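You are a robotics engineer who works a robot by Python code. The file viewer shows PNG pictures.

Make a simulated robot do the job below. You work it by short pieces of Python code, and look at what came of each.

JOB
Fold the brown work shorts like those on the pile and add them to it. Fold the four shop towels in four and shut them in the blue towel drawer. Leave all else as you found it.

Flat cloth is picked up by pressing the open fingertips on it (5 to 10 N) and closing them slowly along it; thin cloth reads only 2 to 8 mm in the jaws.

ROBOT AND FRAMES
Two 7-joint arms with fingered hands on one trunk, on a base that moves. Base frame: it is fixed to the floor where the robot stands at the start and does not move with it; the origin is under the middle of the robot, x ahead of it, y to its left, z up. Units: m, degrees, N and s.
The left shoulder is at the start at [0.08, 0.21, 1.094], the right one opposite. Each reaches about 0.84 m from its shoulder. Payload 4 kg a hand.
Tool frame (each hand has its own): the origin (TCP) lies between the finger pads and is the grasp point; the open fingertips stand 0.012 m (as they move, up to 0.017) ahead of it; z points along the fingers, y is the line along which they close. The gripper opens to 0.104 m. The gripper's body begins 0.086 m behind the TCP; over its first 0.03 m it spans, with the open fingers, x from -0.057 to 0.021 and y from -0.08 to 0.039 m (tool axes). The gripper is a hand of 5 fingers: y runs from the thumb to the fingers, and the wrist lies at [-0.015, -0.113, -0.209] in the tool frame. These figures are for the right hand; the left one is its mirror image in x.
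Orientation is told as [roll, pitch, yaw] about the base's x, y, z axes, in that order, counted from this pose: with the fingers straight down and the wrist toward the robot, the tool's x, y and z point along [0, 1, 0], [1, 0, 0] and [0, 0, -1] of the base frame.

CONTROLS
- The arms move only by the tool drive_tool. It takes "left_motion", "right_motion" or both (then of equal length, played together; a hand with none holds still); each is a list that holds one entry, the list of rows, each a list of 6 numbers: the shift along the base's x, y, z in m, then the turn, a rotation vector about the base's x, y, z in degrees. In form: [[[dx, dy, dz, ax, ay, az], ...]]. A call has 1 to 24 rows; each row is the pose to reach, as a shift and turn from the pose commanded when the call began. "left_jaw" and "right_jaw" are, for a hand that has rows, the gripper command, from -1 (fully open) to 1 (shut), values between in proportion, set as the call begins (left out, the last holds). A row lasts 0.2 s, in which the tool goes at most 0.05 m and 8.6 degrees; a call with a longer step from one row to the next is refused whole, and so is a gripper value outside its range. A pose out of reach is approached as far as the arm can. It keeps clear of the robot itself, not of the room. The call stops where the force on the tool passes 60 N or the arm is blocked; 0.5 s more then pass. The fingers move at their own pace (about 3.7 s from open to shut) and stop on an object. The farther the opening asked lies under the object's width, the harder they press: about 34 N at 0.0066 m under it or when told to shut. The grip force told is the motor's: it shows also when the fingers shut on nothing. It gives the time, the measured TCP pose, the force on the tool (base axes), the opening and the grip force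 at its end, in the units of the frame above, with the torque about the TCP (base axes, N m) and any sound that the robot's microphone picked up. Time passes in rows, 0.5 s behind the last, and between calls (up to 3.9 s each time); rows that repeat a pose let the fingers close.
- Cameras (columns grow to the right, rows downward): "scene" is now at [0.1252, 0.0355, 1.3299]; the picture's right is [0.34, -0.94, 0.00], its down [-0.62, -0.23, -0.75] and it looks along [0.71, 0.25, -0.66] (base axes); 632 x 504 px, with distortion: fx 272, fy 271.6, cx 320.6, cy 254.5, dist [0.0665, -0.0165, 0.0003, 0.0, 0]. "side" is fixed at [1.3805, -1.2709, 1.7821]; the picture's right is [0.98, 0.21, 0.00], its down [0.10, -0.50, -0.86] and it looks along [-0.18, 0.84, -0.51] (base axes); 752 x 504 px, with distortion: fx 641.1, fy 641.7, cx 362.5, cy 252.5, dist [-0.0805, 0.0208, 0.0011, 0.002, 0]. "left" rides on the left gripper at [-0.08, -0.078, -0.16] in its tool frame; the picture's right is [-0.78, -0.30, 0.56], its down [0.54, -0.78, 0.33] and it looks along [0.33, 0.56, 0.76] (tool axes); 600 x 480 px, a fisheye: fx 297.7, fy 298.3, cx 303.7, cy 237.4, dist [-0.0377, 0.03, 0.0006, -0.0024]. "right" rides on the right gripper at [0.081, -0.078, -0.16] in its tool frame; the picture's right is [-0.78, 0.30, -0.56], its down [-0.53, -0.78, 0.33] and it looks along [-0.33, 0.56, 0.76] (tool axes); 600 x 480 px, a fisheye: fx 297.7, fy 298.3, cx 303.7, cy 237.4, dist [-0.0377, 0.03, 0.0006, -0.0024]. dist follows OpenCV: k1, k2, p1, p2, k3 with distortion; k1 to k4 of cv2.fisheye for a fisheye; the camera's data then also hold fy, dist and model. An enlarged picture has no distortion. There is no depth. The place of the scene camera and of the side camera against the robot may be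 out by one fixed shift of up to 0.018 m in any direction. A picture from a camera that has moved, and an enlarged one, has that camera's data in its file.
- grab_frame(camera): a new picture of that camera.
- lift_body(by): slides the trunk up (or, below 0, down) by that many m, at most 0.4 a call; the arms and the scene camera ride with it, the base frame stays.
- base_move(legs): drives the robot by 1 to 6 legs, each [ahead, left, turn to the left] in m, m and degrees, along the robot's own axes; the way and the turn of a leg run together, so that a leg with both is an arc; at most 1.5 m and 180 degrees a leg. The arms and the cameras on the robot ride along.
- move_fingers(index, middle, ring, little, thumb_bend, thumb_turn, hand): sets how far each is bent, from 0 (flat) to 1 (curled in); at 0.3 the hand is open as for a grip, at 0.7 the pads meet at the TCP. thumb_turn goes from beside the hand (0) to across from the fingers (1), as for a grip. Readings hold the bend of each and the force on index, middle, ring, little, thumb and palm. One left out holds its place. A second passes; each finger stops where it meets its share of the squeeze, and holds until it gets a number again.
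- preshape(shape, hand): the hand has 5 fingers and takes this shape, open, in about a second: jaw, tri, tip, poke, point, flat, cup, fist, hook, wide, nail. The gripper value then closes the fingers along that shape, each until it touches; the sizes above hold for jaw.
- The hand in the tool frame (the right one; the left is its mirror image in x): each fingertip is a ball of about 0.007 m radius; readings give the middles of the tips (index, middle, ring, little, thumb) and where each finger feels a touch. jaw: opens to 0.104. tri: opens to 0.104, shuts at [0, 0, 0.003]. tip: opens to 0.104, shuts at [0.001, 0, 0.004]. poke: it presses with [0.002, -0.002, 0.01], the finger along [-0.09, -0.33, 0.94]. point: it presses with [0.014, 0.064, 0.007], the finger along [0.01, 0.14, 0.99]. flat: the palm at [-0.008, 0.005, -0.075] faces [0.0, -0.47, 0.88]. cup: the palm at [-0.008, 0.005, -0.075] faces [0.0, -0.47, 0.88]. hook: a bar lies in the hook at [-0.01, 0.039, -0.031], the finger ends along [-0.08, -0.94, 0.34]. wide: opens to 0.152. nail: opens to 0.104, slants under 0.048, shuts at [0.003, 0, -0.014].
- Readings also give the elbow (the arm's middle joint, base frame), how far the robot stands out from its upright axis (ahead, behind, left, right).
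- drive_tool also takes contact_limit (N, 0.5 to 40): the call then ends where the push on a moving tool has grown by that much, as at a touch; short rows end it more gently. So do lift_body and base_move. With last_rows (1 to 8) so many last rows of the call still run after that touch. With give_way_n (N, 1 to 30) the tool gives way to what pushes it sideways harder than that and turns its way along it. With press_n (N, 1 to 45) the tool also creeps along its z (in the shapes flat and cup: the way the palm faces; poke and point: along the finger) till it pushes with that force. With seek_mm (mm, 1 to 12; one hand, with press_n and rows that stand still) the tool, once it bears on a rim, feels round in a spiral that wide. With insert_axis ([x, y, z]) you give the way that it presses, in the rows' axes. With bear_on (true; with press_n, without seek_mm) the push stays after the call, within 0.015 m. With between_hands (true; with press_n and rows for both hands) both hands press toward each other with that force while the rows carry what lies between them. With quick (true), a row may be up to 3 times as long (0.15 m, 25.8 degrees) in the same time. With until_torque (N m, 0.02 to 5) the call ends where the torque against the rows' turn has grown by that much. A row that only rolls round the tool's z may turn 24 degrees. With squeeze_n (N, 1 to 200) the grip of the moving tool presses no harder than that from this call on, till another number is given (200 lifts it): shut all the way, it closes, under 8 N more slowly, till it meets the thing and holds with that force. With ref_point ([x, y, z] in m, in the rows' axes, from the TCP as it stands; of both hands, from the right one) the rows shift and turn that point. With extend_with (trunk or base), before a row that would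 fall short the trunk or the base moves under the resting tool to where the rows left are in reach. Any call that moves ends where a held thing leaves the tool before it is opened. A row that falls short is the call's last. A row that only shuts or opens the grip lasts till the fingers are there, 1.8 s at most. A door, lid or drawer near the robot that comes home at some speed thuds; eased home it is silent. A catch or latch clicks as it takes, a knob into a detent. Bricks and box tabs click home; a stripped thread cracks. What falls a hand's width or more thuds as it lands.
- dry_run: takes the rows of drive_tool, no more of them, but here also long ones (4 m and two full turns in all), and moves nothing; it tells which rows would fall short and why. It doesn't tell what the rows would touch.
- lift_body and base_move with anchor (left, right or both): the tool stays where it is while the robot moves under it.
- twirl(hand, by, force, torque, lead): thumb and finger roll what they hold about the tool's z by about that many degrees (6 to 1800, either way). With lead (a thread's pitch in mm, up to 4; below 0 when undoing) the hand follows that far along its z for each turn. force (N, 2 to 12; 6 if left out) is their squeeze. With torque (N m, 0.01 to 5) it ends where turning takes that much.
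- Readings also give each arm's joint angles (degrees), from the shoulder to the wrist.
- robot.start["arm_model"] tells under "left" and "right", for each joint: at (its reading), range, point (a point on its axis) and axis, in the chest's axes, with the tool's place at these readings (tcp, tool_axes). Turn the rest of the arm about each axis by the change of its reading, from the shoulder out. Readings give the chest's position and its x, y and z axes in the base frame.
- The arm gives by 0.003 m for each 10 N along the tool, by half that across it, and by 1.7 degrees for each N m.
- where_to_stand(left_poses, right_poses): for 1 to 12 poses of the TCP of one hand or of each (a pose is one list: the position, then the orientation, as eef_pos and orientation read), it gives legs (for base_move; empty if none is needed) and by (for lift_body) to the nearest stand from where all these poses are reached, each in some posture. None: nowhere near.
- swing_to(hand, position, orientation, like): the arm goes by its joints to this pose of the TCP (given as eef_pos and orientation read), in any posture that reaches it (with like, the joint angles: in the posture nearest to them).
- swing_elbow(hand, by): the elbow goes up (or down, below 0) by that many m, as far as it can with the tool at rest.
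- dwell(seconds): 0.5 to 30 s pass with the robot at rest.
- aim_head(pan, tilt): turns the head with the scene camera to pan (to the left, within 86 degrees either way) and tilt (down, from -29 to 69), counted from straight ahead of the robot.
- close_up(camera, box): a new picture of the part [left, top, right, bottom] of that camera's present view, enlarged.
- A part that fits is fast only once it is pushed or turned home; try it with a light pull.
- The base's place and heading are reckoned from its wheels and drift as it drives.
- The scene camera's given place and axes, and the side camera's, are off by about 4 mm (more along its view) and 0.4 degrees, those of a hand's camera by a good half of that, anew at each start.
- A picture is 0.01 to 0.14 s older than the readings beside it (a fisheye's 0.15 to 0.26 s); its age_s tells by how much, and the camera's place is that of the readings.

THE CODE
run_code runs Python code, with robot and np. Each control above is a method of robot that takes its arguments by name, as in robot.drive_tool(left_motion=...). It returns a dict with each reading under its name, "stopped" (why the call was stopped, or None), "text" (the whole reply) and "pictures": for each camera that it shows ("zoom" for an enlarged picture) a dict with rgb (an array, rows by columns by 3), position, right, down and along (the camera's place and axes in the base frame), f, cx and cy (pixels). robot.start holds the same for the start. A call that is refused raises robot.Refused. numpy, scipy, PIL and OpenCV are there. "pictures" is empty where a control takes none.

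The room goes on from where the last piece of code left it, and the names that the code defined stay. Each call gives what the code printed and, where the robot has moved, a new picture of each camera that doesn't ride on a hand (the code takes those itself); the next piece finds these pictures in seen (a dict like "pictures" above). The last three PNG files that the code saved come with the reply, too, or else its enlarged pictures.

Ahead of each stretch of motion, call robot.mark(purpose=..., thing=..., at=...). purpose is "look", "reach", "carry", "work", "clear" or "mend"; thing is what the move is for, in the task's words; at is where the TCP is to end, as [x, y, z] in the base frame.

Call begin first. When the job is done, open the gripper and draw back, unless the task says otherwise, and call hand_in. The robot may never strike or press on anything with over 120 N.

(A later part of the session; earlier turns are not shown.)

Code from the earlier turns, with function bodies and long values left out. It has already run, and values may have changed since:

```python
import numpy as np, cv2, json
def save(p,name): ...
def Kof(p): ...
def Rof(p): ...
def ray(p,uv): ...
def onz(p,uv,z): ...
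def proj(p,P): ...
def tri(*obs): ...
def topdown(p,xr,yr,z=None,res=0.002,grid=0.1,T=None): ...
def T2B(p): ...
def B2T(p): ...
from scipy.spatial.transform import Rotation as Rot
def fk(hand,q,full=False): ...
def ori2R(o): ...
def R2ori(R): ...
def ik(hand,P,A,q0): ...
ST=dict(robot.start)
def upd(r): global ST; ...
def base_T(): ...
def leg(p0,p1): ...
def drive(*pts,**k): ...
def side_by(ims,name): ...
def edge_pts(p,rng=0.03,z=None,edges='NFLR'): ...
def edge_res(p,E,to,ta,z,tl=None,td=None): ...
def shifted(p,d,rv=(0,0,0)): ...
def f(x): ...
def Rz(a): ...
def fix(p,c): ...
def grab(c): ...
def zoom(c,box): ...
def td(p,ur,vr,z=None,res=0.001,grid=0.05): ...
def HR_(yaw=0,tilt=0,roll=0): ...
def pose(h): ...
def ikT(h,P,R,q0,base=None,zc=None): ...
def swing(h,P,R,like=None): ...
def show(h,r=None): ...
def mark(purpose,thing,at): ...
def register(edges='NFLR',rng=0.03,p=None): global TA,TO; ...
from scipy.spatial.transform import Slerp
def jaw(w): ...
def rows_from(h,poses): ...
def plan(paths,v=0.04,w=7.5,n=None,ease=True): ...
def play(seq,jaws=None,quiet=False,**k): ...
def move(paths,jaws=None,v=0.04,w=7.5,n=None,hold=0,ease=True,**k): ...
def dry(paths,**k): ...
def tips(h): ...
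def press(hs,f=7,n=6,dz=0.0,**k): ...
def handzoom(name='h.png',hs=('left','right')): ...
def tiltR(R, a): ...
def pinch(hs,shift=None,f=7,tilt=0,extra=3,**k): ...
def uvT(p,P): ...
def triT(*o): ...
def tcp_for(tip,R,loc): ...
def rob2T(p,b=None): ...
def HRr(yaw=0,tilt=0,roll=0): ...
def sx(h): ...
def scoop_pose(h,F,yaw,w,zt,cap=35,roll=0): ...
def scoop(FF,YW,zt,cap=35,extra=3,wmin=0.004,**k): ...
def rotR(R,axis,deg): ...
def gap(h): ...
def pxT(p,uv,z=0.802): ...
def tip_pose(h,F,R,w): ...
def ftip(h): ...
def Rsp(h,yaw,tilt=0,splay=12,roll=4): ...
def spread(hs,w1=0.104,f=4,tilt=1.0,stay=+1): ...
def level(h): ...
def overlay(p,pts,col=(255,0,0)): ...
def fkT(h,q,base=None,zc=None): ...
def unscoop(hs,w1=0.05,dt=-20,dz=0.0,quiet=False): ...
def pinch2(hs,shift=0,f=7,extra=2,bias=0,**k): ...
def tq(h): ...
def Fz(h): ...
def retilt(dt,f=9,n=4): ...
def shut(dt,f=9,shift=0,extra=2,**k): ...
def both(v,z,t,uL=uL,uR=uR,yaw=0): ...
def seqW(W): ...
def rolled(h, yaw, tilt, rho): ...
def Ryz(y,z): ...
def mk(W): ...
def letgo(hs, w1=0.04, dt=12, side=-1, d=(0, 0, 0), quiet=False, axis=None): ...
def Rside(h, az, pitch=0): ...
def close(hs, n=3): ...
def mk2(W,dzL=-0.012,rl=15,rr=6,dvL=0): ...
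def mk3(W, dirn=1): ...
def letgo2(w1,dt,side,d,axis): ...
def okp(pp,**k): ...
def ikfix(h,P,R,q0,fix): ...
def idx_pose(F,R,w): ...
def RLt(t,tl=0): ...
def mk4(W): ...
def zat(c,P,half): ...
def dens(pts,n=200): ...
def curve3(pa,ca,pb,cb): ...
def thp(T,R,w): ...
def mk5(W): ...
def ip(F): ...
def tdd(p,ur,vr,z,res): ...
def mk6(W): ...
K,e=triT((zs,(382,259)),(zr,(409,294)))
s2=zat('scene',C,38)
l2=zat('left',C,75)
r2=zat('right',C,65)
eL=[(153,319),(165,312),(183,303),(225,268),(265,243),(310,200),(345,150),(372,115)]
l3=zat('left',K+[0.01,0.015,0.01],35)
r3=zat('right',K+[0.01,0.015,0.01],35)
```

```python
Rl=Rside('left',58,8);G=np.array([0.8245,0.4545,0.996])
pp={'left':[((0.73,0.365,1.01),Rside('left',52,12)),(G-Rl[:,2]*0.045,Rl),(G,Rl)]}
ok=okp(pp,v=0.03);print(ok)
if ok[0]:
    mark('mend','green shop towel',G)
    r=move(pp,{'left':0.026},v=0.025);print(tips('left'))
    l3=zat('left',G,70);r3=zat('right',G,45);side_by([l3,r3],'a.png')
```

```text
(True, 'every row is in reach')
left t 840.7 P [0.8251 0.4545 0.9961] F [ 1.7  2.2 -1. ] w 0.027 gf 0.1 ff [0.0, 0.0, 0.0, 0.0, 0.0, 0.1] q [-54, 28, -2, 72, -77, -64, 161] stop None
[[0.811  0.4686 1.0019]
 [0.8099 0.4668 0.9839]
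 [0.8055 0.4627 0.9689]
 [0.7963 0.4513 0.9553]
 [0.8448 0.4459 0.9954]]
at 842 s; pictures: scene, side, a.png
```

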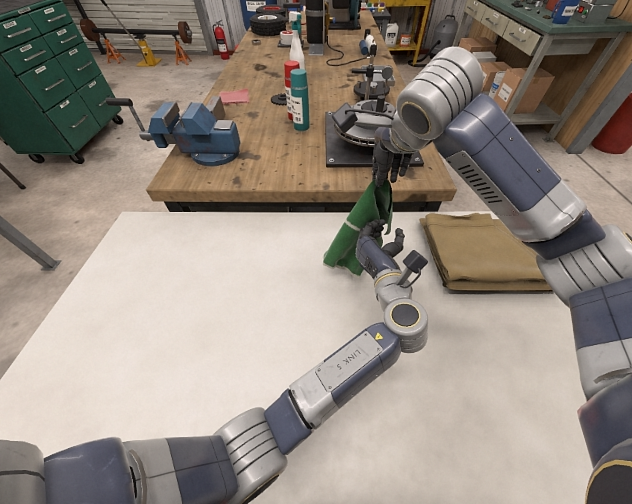

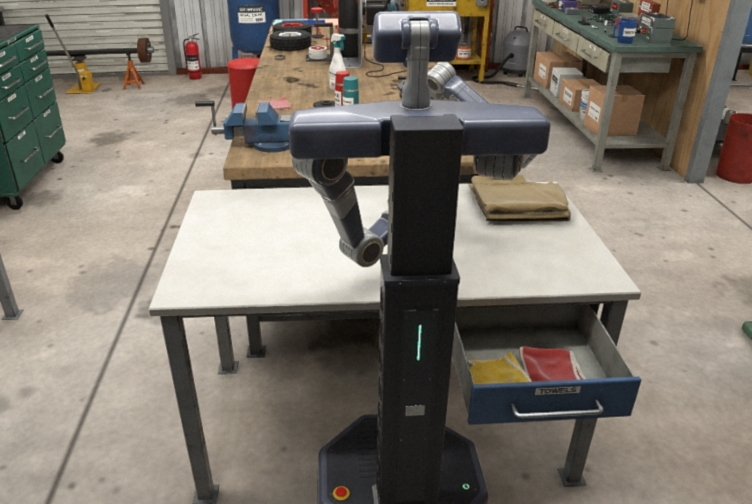

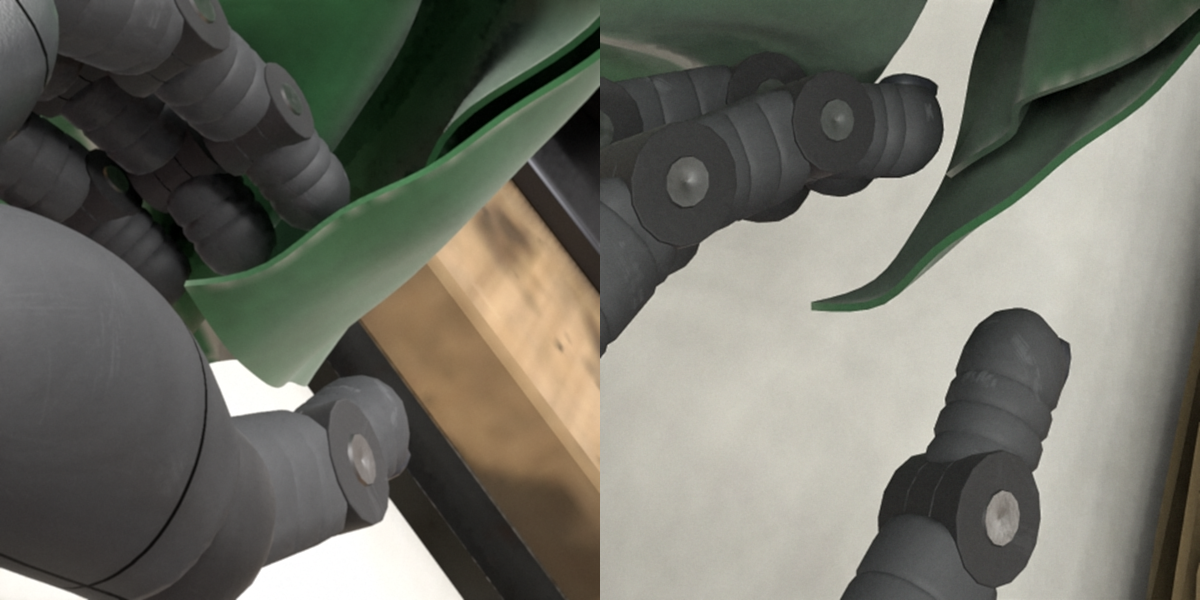

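```python
r=close(['left'])
l3=zat('left',G,70);r3=zat('right',G,45);side_by([l3,r3],'a.png')
```

```text
left t 844.6 P [0.825  0.4543 0.996 ] F [ 1.8  2.3 -0.9] w 0.0 gf 33.9 ff [0.1, 0.1, 0.0, 0.0, 0.1, 0.0] q [-54, 28, -2, 72, -77, -64, 161] stop None
left (0.0112, 0.0051)
at 845 s; pictures: scene, side, a.png
```

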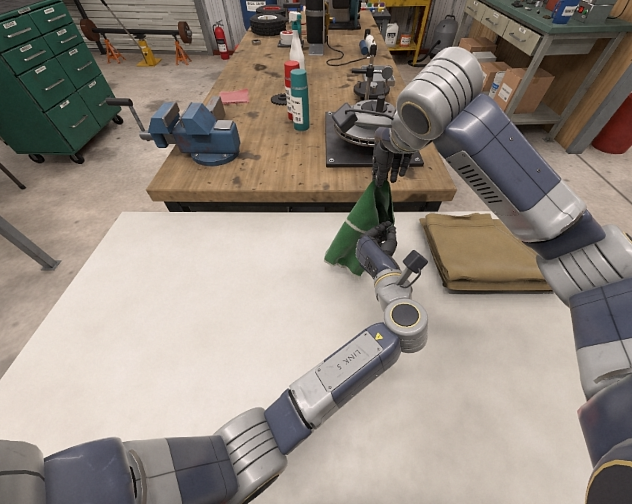

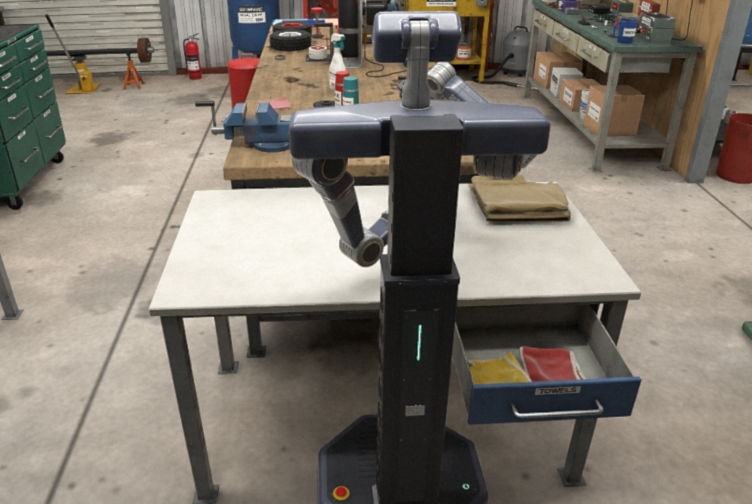

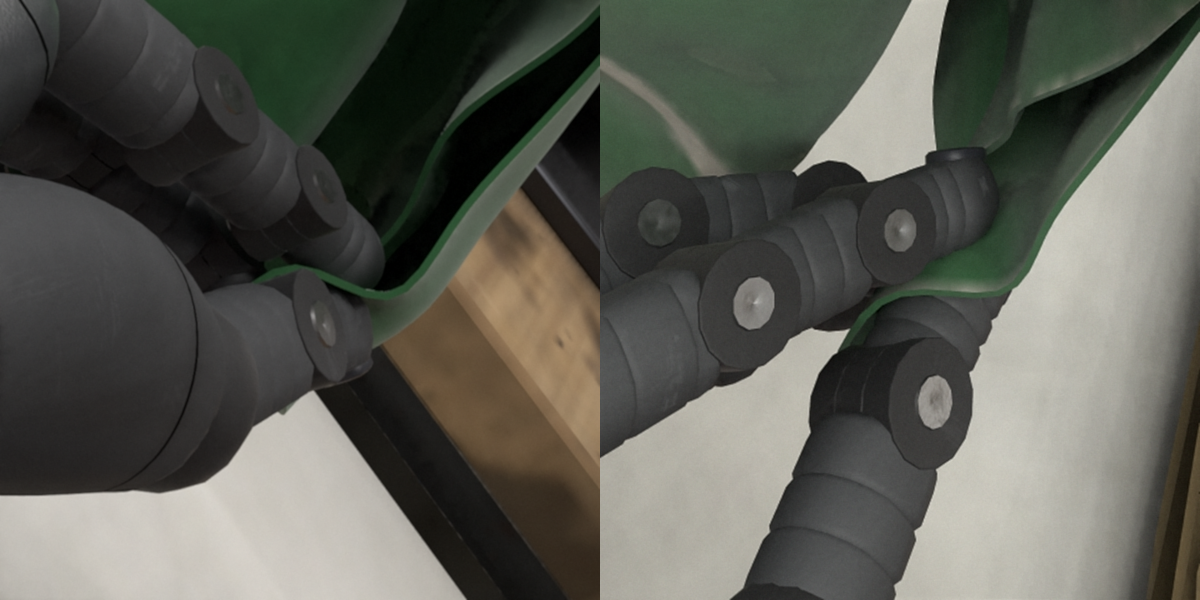

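```python
pp={'left':[((0.815,0.452,1.0),Rside('left',55,10)),((0.75,0.455,1.055),Ryz((-0.65,0.76,0),(0.65,0.55,-0.5))),((0.67,0.475,1.125),Ryz((-0.35,0.9,0.25),(0.5,0.45,-0.74))),((0.62,0.485,1.175),rolled('left',5,30,20))],
    'right':[((0.86,0.49,1.12),rolled('right',0,5,15)),((0.93,0.46,1.10),rolled('right',5,10,40)),((0.90,0.41,1.03),Ryz((0.45,0.89,0),(-0.75,0.4,-0.5))),((0.82,0.385,0.965),Rside('right',145,22))]}
ok=okp(pp,v=0.035);print(ok)
if ok[0]:
    seq=plan(pp,v=0.035)
    for h in seq: seq[h]=[pose(h)]*2+seq[h]
    mark('mend','green shop towel',pp['right'][-1][0])
    r=play(seq,{'right':0.04})
```

```text
(True, 'every row is in reach')
left t 850.0 P [0.6202 0.4849 1.1751] F [-1.1  1.7 -2. ] w 0.0 gf 34.0 ff [0.0, 0.0, 0.0, 0.1, 0.1, 0.0] q [-16, 49, 0, 108, -4, -87, 20] stop None
right t 850.0 P [0.8188 0.3845 0.9657] F [-1.4 -2.  -0.4] w 0.0398 gf 0.1 ff [0.0, 0.1, 0.1, 0.0, 0.0, 0.1] q [58, -17, -39, 120, 39, -50, 26] stop None
at 850 s; pictures: scene, side
```

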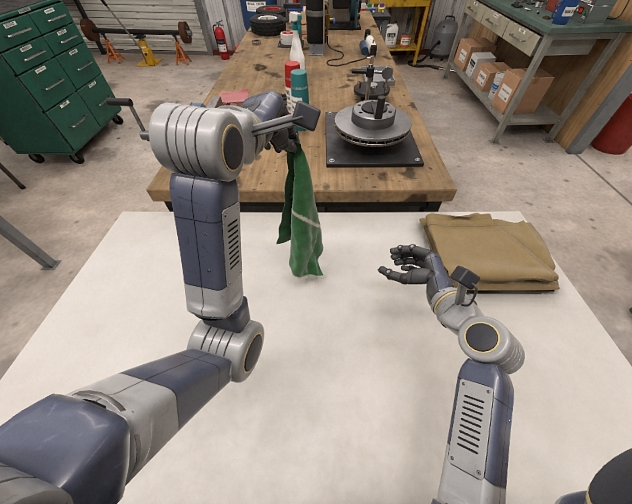

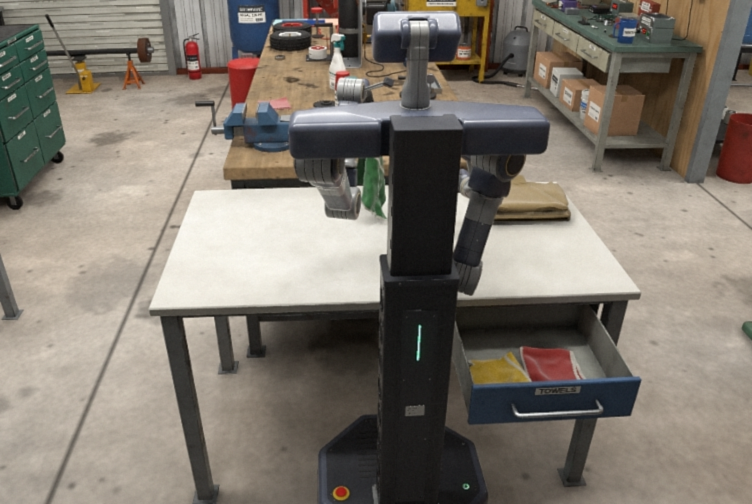

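```python
C=np.array([0.64,0.48,0.97])
zs=zat('scene',C,95);save(zs,'b.png');zl=zat('left',C,110);zr=zat('right',C,180);side_by([zl,zr],'a.png');sd=zat('side',C,90);save(sd,'c.png');print(gap('left'))
```

```text
(0.0097, 0.0036)
at 851 s; pictures: b.png, a.png, c.png
```

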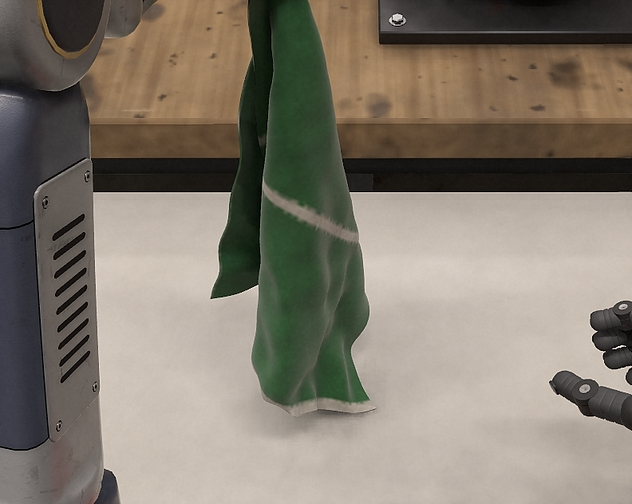

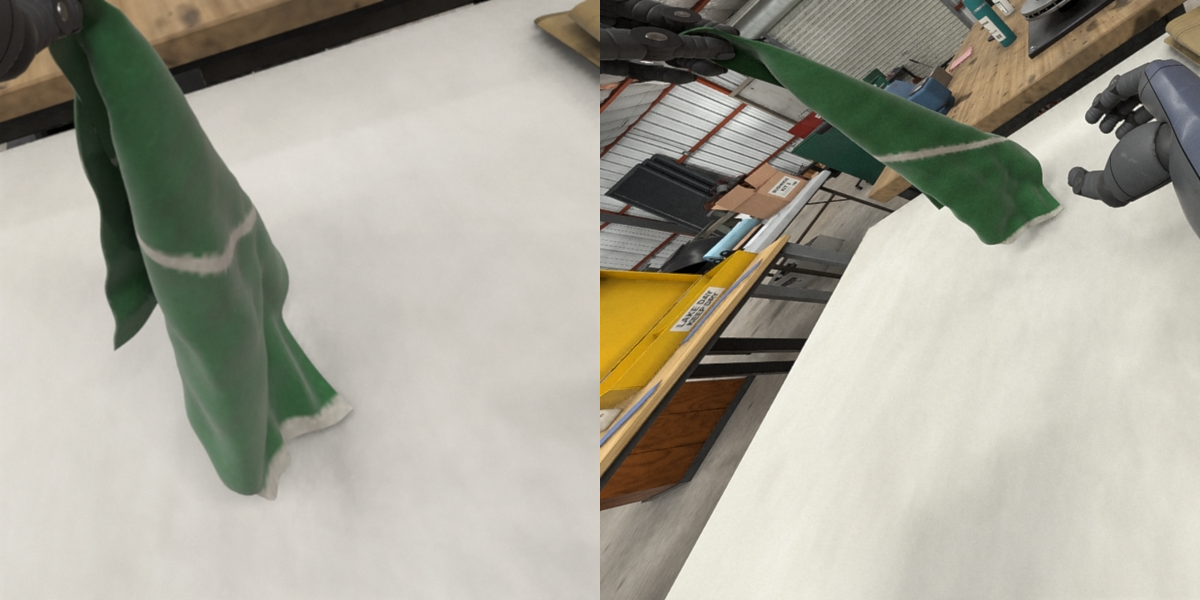

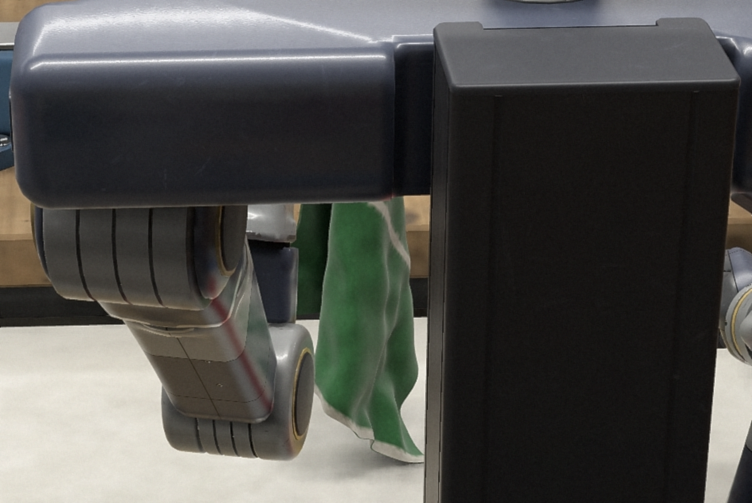

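```python
pp={'left':[((0.62,0.485,1.19),Rot.from_rotvec([np.radians(40),0,0]).as_matrix()@HR_(-45,0)),((0.625,0.485,1.19),RLt(62,0))]}
ok=okp(pp,v=0.035,w=6);print(ok)
q=np.array(ST['left_joint angles'])
for P,R in pp['left']:
    o=ikT('left',P,R,q);q=o[0];print(o)
if ok[0]:
    mark('mend','green shop towel',pp['left'][-1][0])
    r=move(pp,v=0.035,w=6)
```

```text
(True, 'every row is in reach')
(array([ -4.,  54.,  -9., 104.,  19., -87., -29.]), np.float64(0.0), np.float64(0.0), array([0.48, 0.21, 1.02]))
(array([  5.,  54., -16., 103.,  38., -84., -74.]), np.float64(0.0), np.float64(0.0), array([0.44, 0.21, 1.02]))
left t 855.4 P [0.6252 0.4848 1.1893] F [ 1.5  2.4 -1. ] w 0.0 gf 34.2 ff [0.0, 0.1, 0.0, 0.0, 0.0, 0.0] q [7, 55, -18, 104, 39, -84, -72] stop None
at 856 s; pictures: scene, side
```

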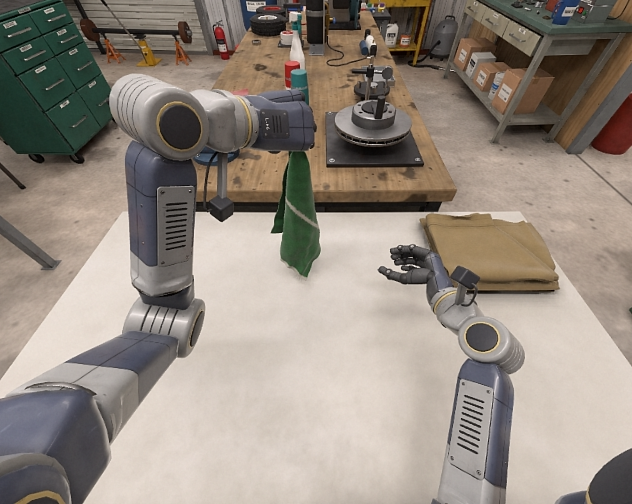

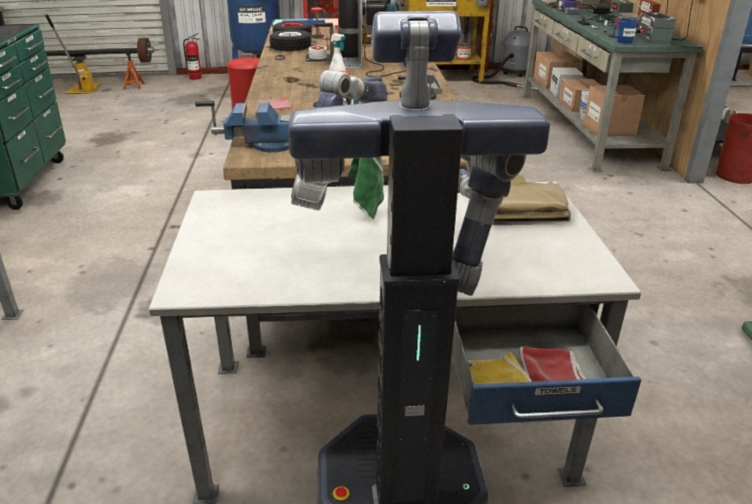

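```python
C=np.array([0.64,0.48,0.97])
zs=zat('scene',C,95);save(zs,'b.png');zl=zat('left',C,140);zr=zat('right',C,150);side_by([zl,zr],'a.png');sd=zat('side',C,90);save(sd,'c.png');print(gap('left'))
```

```text
(0.0071, 0.0027)
at 857 s; pictures: b.png, a.png, c.png
```

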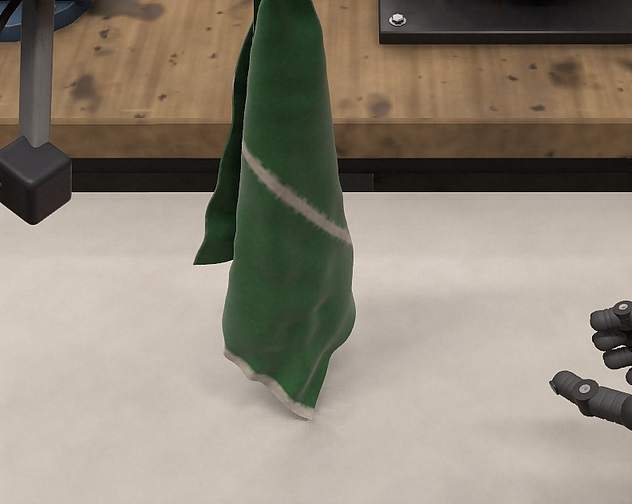

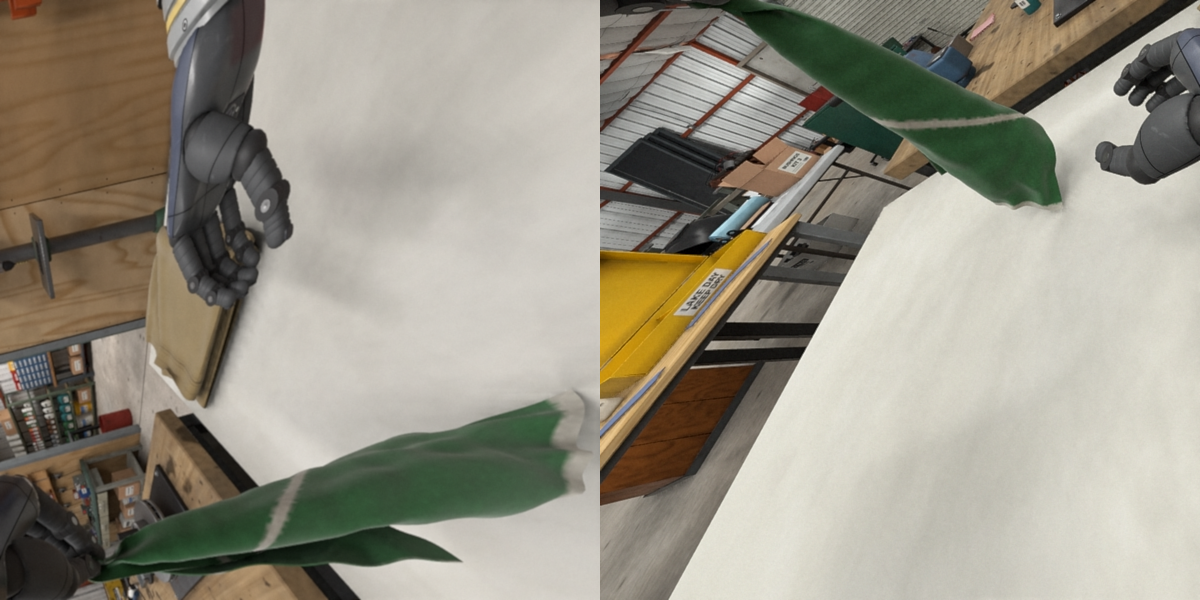

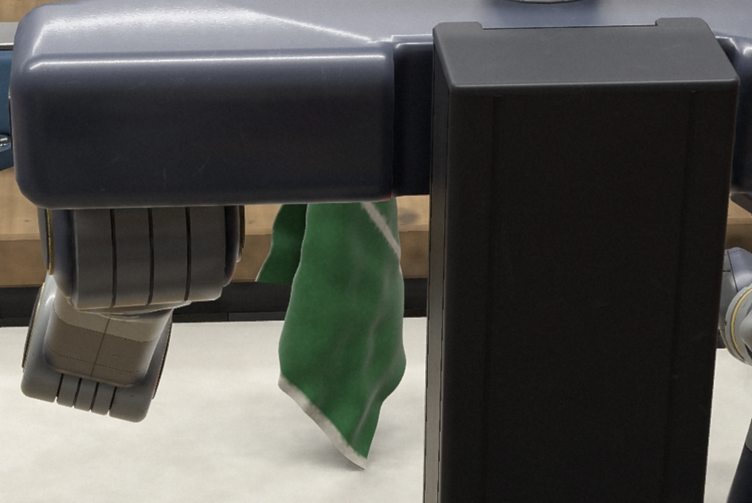

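```python
P=pose('left')[0]-[0,0,0.035]
a=zat('left',P,85);b=zat('right',P,60);side_by([a,b],'a.png');c=zat('scene',P,35);d=zat('side',P,35);side_by([c,d],'b.png');print(tips('left'))
```

```text
[[0.6308 0.4852 1.1805]
 [0.6257 0.4949 1.1973]
 [0.624  0.4985 1.2122]
 [0.6257 0.4947 1.2329]
 [0.6234 0.4877 1.1896]]
at 857 s; pictures: a.png, b.png
```

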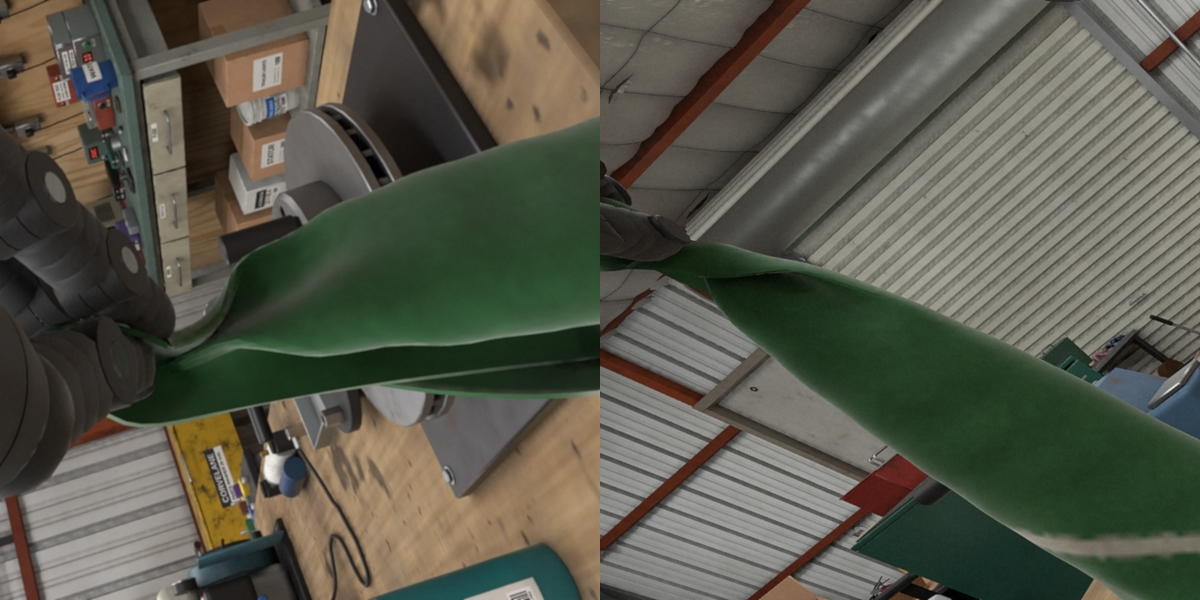

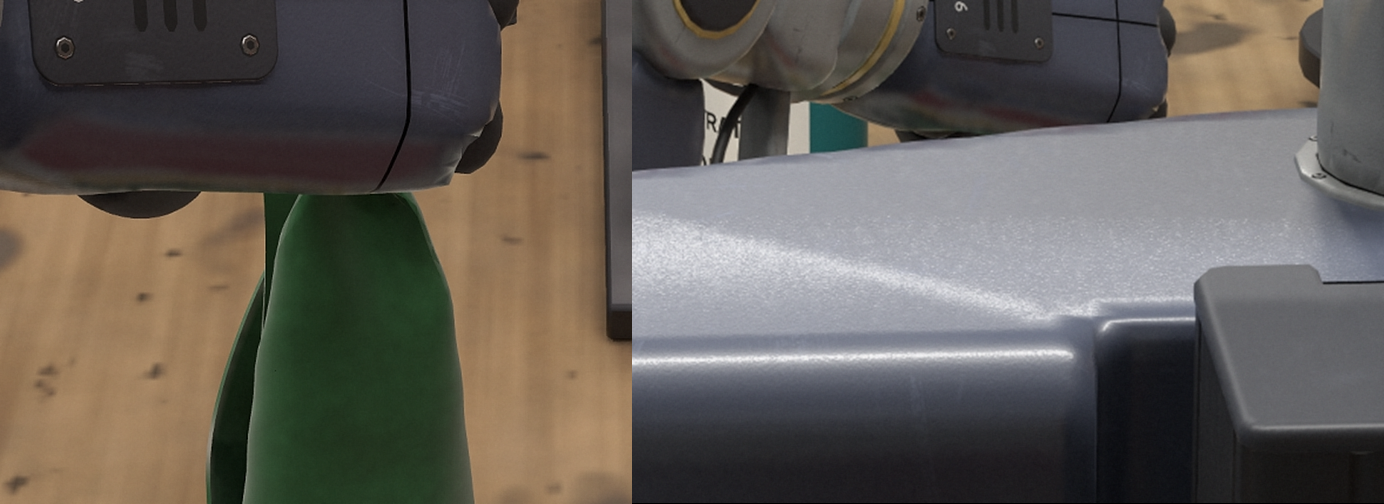

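```python
print(triT((zs,(311,421)),(sd,(366,469))))
pp={'left':[((0.625,0.485,1.222),RLt(70,0))]}
ok=okp(pp,v=0.03);print(ok)
if ok[0]:
    mark('mend','green shop towel',pp['left'][-1][0])
    r=move(pp,v=0.03)
```

```text
(array([0.6298, 0.449 , 0.8021]), array([0.0006, 0.0006]))
(True, 'every row is in reach')
left t 857.7 P [0.6247 0.485  1.2222] F [ 1.3  1.4 -1.9] w 0.0 gf 33.9 ff [0.1, 0.0, 0.1, 0.0, 0.1, 0.0] q [7, 55, -19, 107, 37, -80, -76] stop None
at 858 s; pictures: scene, side
```

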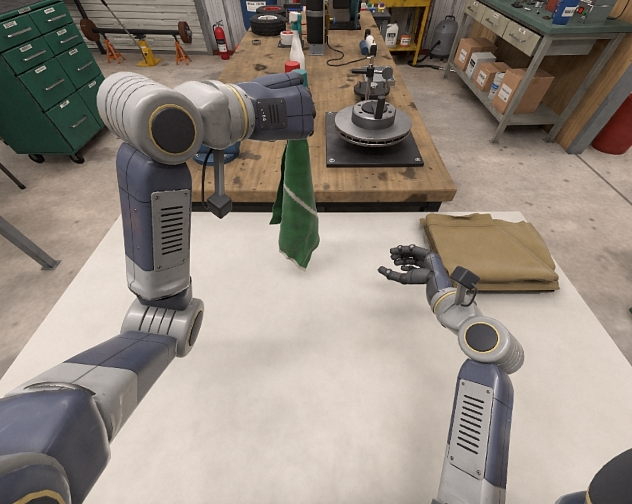

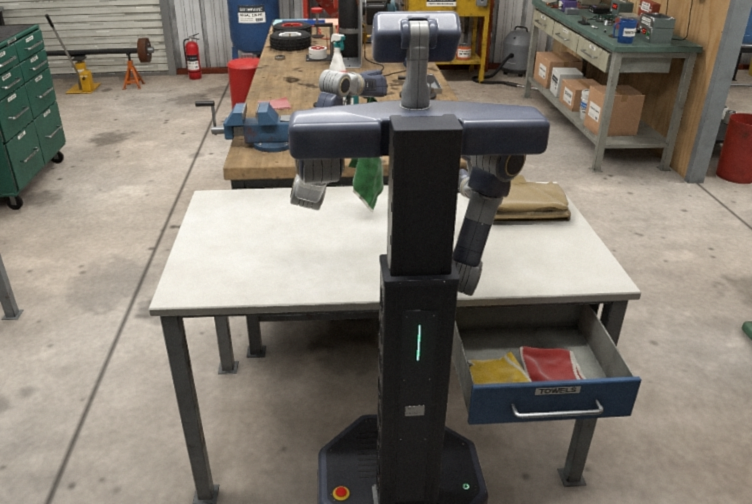

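```python
C=np.array([0.64,0.48,1.0])
zs=zat('scene',C,95);save(zs,'b.png');zl=zat('left',C,140);zr=zat('right',C,150);side_by([zl,zr],'a.png');sd=zat('side',C,90);save(sd,'c.png');print(gap('left'))
```

```text
(0.0066, 0.0034)
at 858 s; pictures: b.png, a.png, c.png
```

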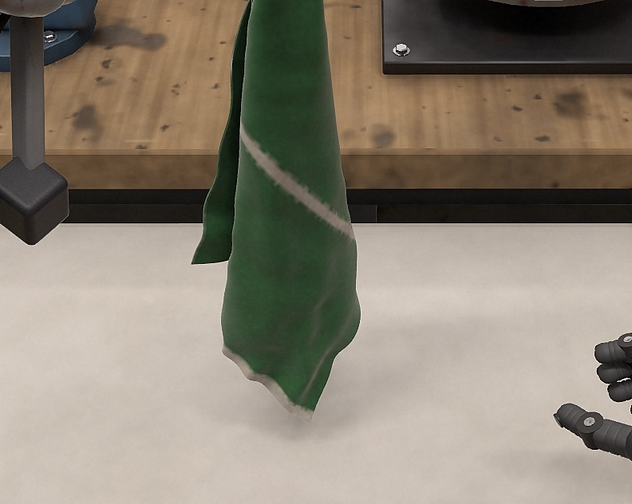

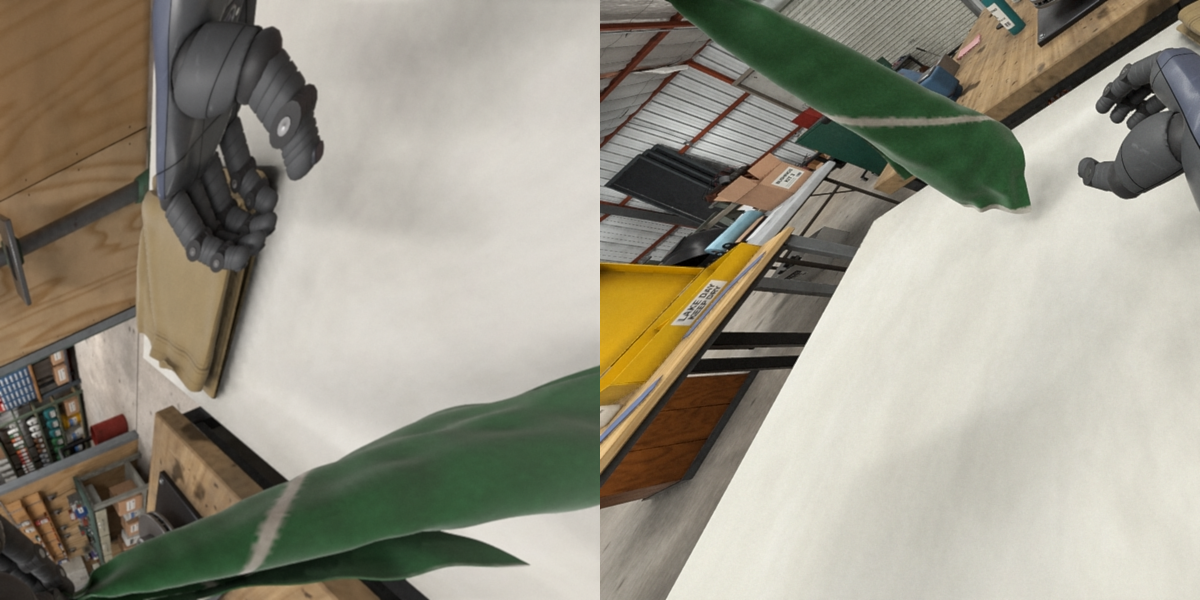

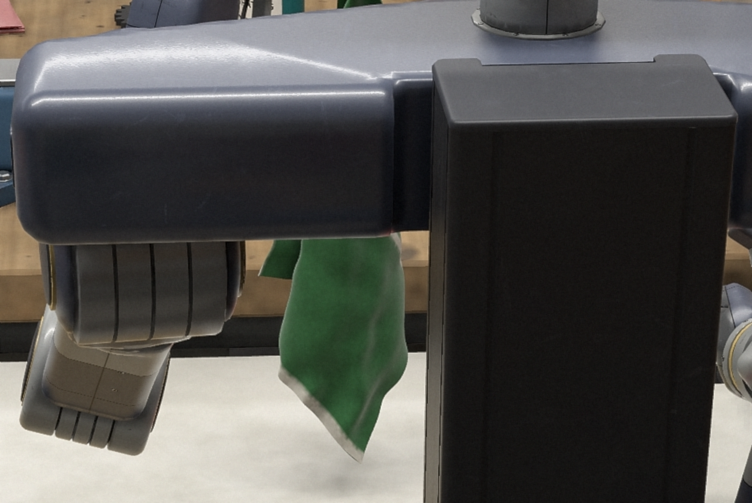

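```python
wp=[(0.62,0.40),(0.60,0.33),(0.53,0.30),(0.455,0.34),(0.425,0.44),(0.46,0.55),(0.55,0.615),(0.66,0.635)]
path=dens(wp,300)
for L in (0.15,0.20):
    c=np.array([0.625,0.33+L]);out=[]
    for i,p_ in enumerate(path[38:]):
        d=c-p_;n_=np.linalg.norm(d)
        c=p_+d/n_*min(n_,L) if n_>L else c
        if i%37==0 or i==len(path)-39: out.append((np.round(p_,2).tolist(),round(np.degrees(np.arctan2(d[1],d[0]))),round(n_,2),np.round(c,2).tolist()))
    print(L);[print(o) for o in out]
```

```text
0.15
([0.59, 0.32], 77, np.float64(0.16), [0.62, 0.47])
([0.51, 0.31], 52, np.float64(0.15), [0.6, 0.43])
([0.45, 0.36], 22, np.float64(0.15), [0.59, 0.41])
([0.43, 0.44], -9, np.float64(0.15), [0.57, 0.41])
([0.45, 0.52], -41, np.float64(0.15), [0.56, 0.42])
([0.5, 0.58], -71, np.float64(0.15), [0.55, 0.44])
([0.57, 0.62], -100, np.float64(0.15), [0.55, 0.47])
([0.66, 0.63], -126, np.float64(0.15), [0.57, 0.51])
([0.66, 0.64], -127, np.float64(0.15), [0.57, 0.52])
0.2
([0.59, 0.32], 80, np.float64(0.21), [0.62, 0.52])
([0.51, 0.31], 60, np.float64(0.2), [0.61, 0.48])
([0.45, 0.36], 37, np.float64(0.19), [0.6, 0.47])
([0.43, 0.44], 11, np.float64(0.18), [0.6, 0.47])
([0.45, 0.52], -16, np.float64(0.16), [0.6, 0.47])
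([0.5, 0.58], -46, np.float64(0.15), [0.6, 0.47])
([0.57, 0.62], -78, np.float64(0.15), [0.6, 0.47])
([0.66, 0.63], -108, np.float64(0.17), [0.6, 0.47])
([0.66, 0.64], -109, np.float64(0.17), [0.6, 0.47])
at 858 s; pictures: none, as the robot has not moved
```

```python
import inspect
show('left'); show('right'); print(base_T())
ps=grab('scene'); pd=grab('side')
save(ps,'a.png'); save(pd,'b.png')
```

```text
left t 857.7 P [0.6247 0.485  1.2222] F [ 1.3  1.4 -1.9] w 0.0 gf 33.9 ff [0.1, 0.0, 0.1, 0.0, 0.1, 0.0] q [7, 55, -19, 107, 37, -80, -76] stop None
right t 857.7 P [0.8186 0.3846 0.9654] F [-1.5 -2.  -0.8] w 0.0398 gf 0.1 ff [0.0, 0.0, 0.0, 0.0, 0.0, 0.1] q [58, -17, -39, 120, 39, -50, 26] stop None
[ 0.6736 -0.0983 90.4515]
at 858 s; pictures: a.png, b.png
```

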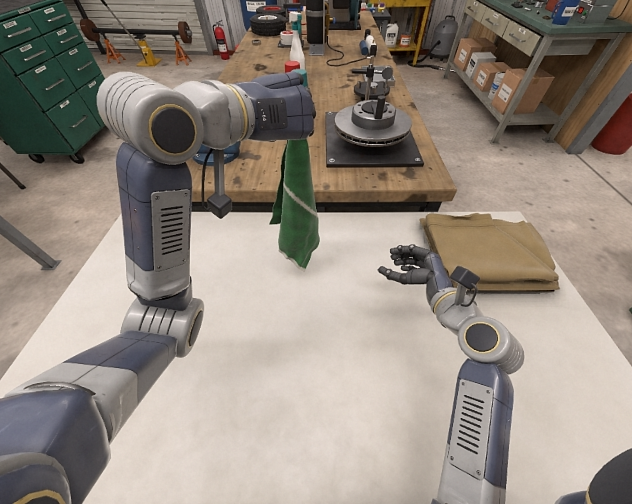

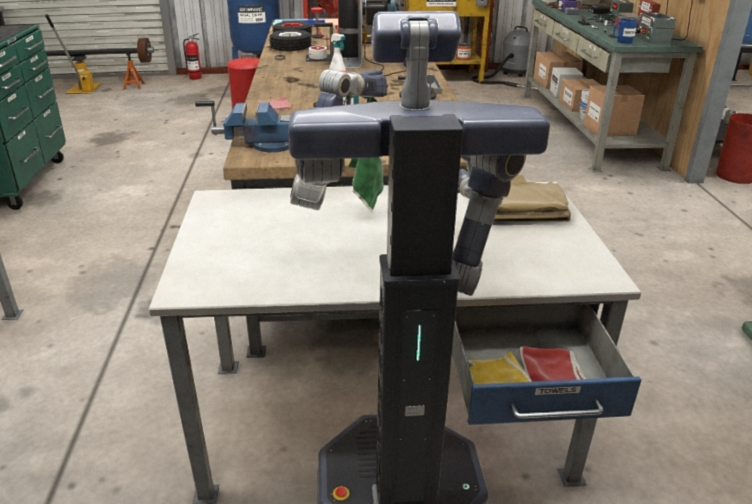

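```python
a=zat('scene',np.array([0.62,0.47,1.03]),95)
b=zat('right',np.array([0.62,0.47,1.03]),190)
c=zat('left',np.array([0.62,0.47,1.03]),190)
save(a,'a.png');save(b,'b.png');save(c,'c.png')
```

```text
at 858 s; pictures: a.png, b.png, c.png
```

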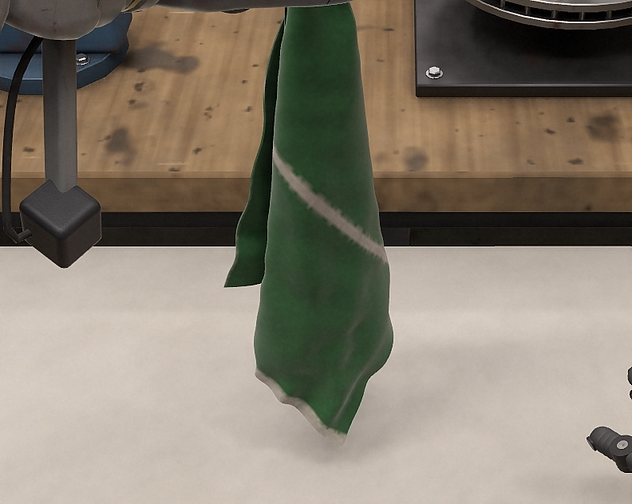

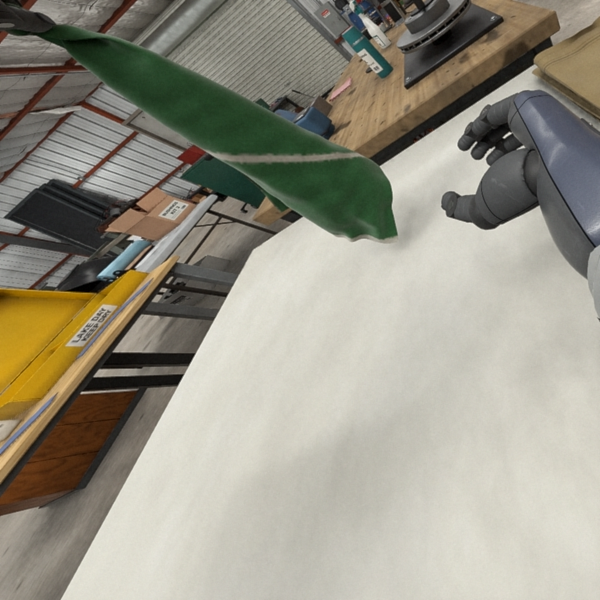

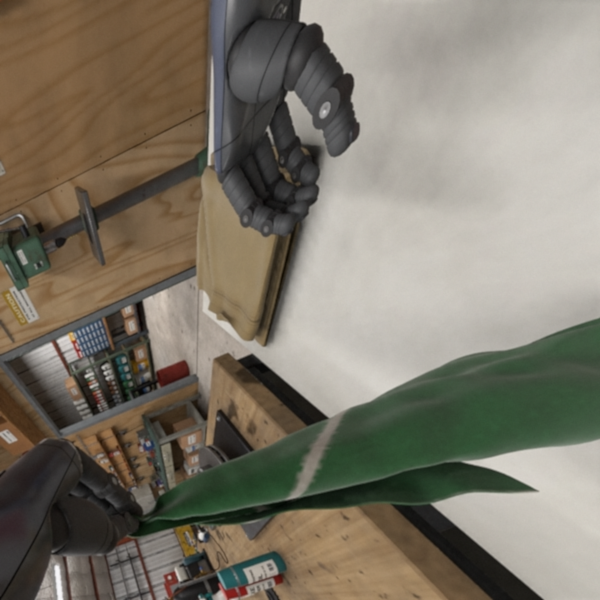

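```python
print(ST['t']); show('left')
Rm=Rot.from_matrix(np.array([pose('left')[1],HR_(-10,15)]))
sl=Slerp([0,1],Rm)
wp=[((0.625,0.47,1.185),sl(0.12).as_matrix()),
    ((0.625,0.41,1.135),sl(0.35).as_matrix()),
    ((0.615,0.335,1.03),sl(0.75).as_matrix()),
    ((0.575,0.295,0.965),HR_(-10,12)),
    ((0.51,0.295,0.95),HR_(-10,8)),
    ((0.45,0.345,0.95),HR_(-10,5)),
    ((0.425,0.44,0.95),HR_(-10,5)),
    ((0.46,0.55,0.95),HR_(-10,5)),
    ((0.55,0.61,0.95),HR_(-10,8)),
    ((0.66,0.63,0.95),HR_(-10,12))]
print(okp({'left':wp}))
print(len(plan({'left':wp},v=0.032)['left']))
```

```text
857.7
left t 857.7 P [0.6247 0.485  1.2222] F [ 1.3  1.4 -1.9] w 0.0 gf 33.9 ff [0.1, 0.0, 0.1, 0.0, 0.1, 0.0] q [7, 55, -19, 107, 37, -80, -76] stop None
(True, 'every row is in reach')
33
at 858 s; pictures: scene, side
```

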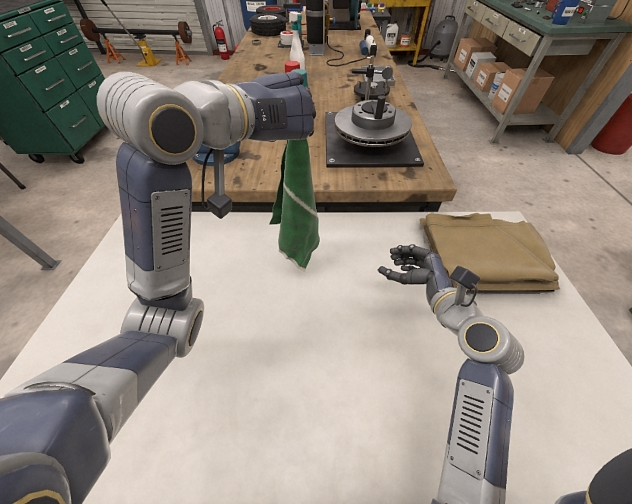

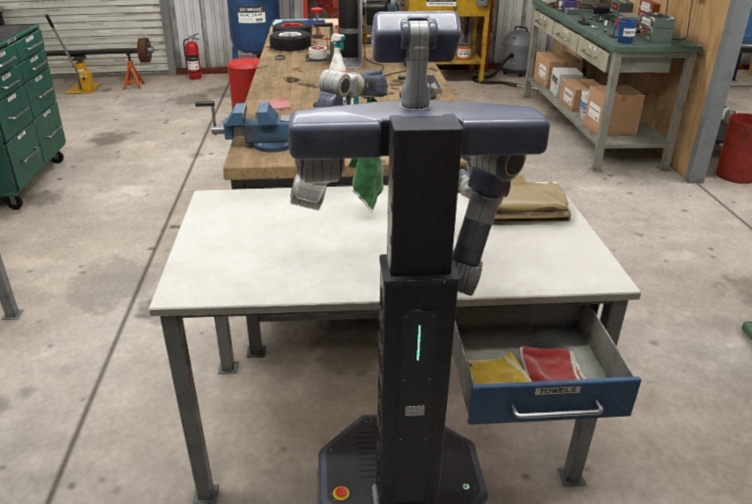

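```python
mark('work','green shop towel',(0.66,0.63,0.95))
seq=plan({'left':wp},v=0.036)
N=len(seq['left']);print(N)
k=14
r=play({'left':seq['left'][:k]})
p1=grab('scene');save(p1,'a.png')
```

```text
31
left t 861.7 P [0.5593 0.2946 0.9595] F [-1.3 -0.5 -0.7] w 0.0 gf 34.4 ff [0.0, 0.0, 0.1, 0.0, 0.0, 0.0] q [-5, 1, -13, 136, -6, -89, 6] stop None
at 862 s; pictures: scene, side, a.png
```

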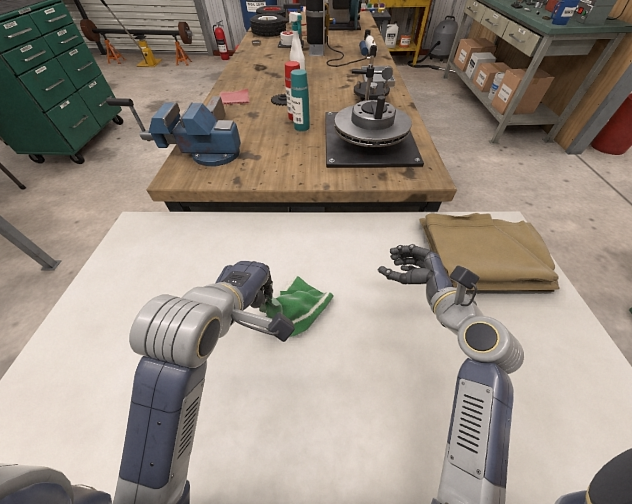

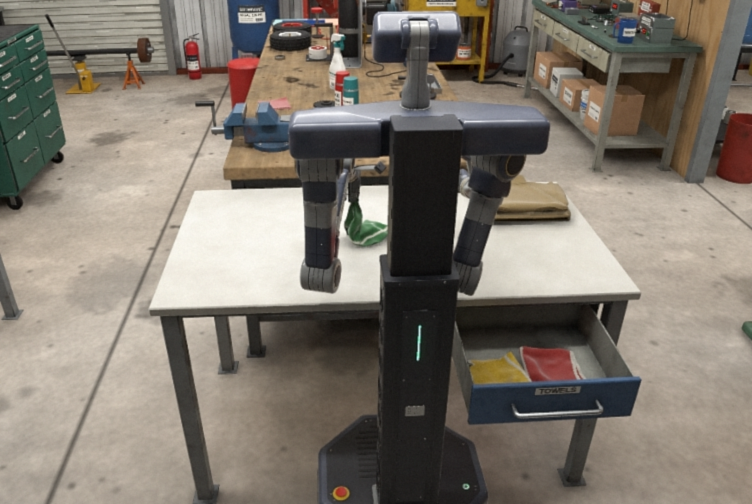

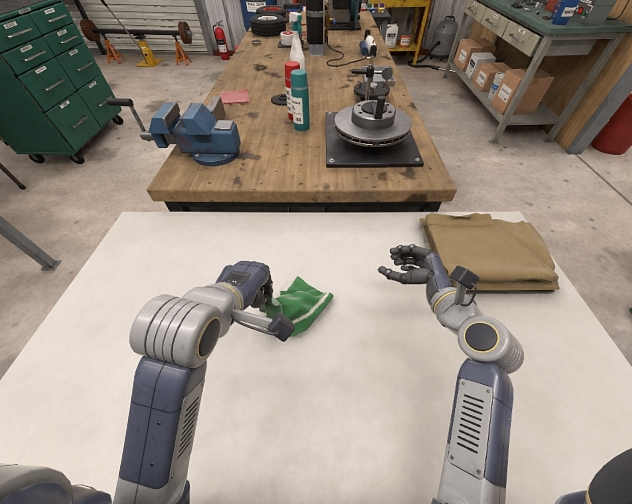

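```python
a=zat('scene',np.array([0.59,0.38,0.84]),62)
b=zat('left',np.array([0.58,0.37,0.85]),190)
c=zat('side',np.array([0.58,0.37,0.86]),60)
d=zat('right',np.array([0.58,0.37,0.86]),130)
side_by([a,c],'a.png');save(b,'b.png');save(d,'c.png')
```

```text
at 862 s; pictures: a.png, b.png, c.png
```

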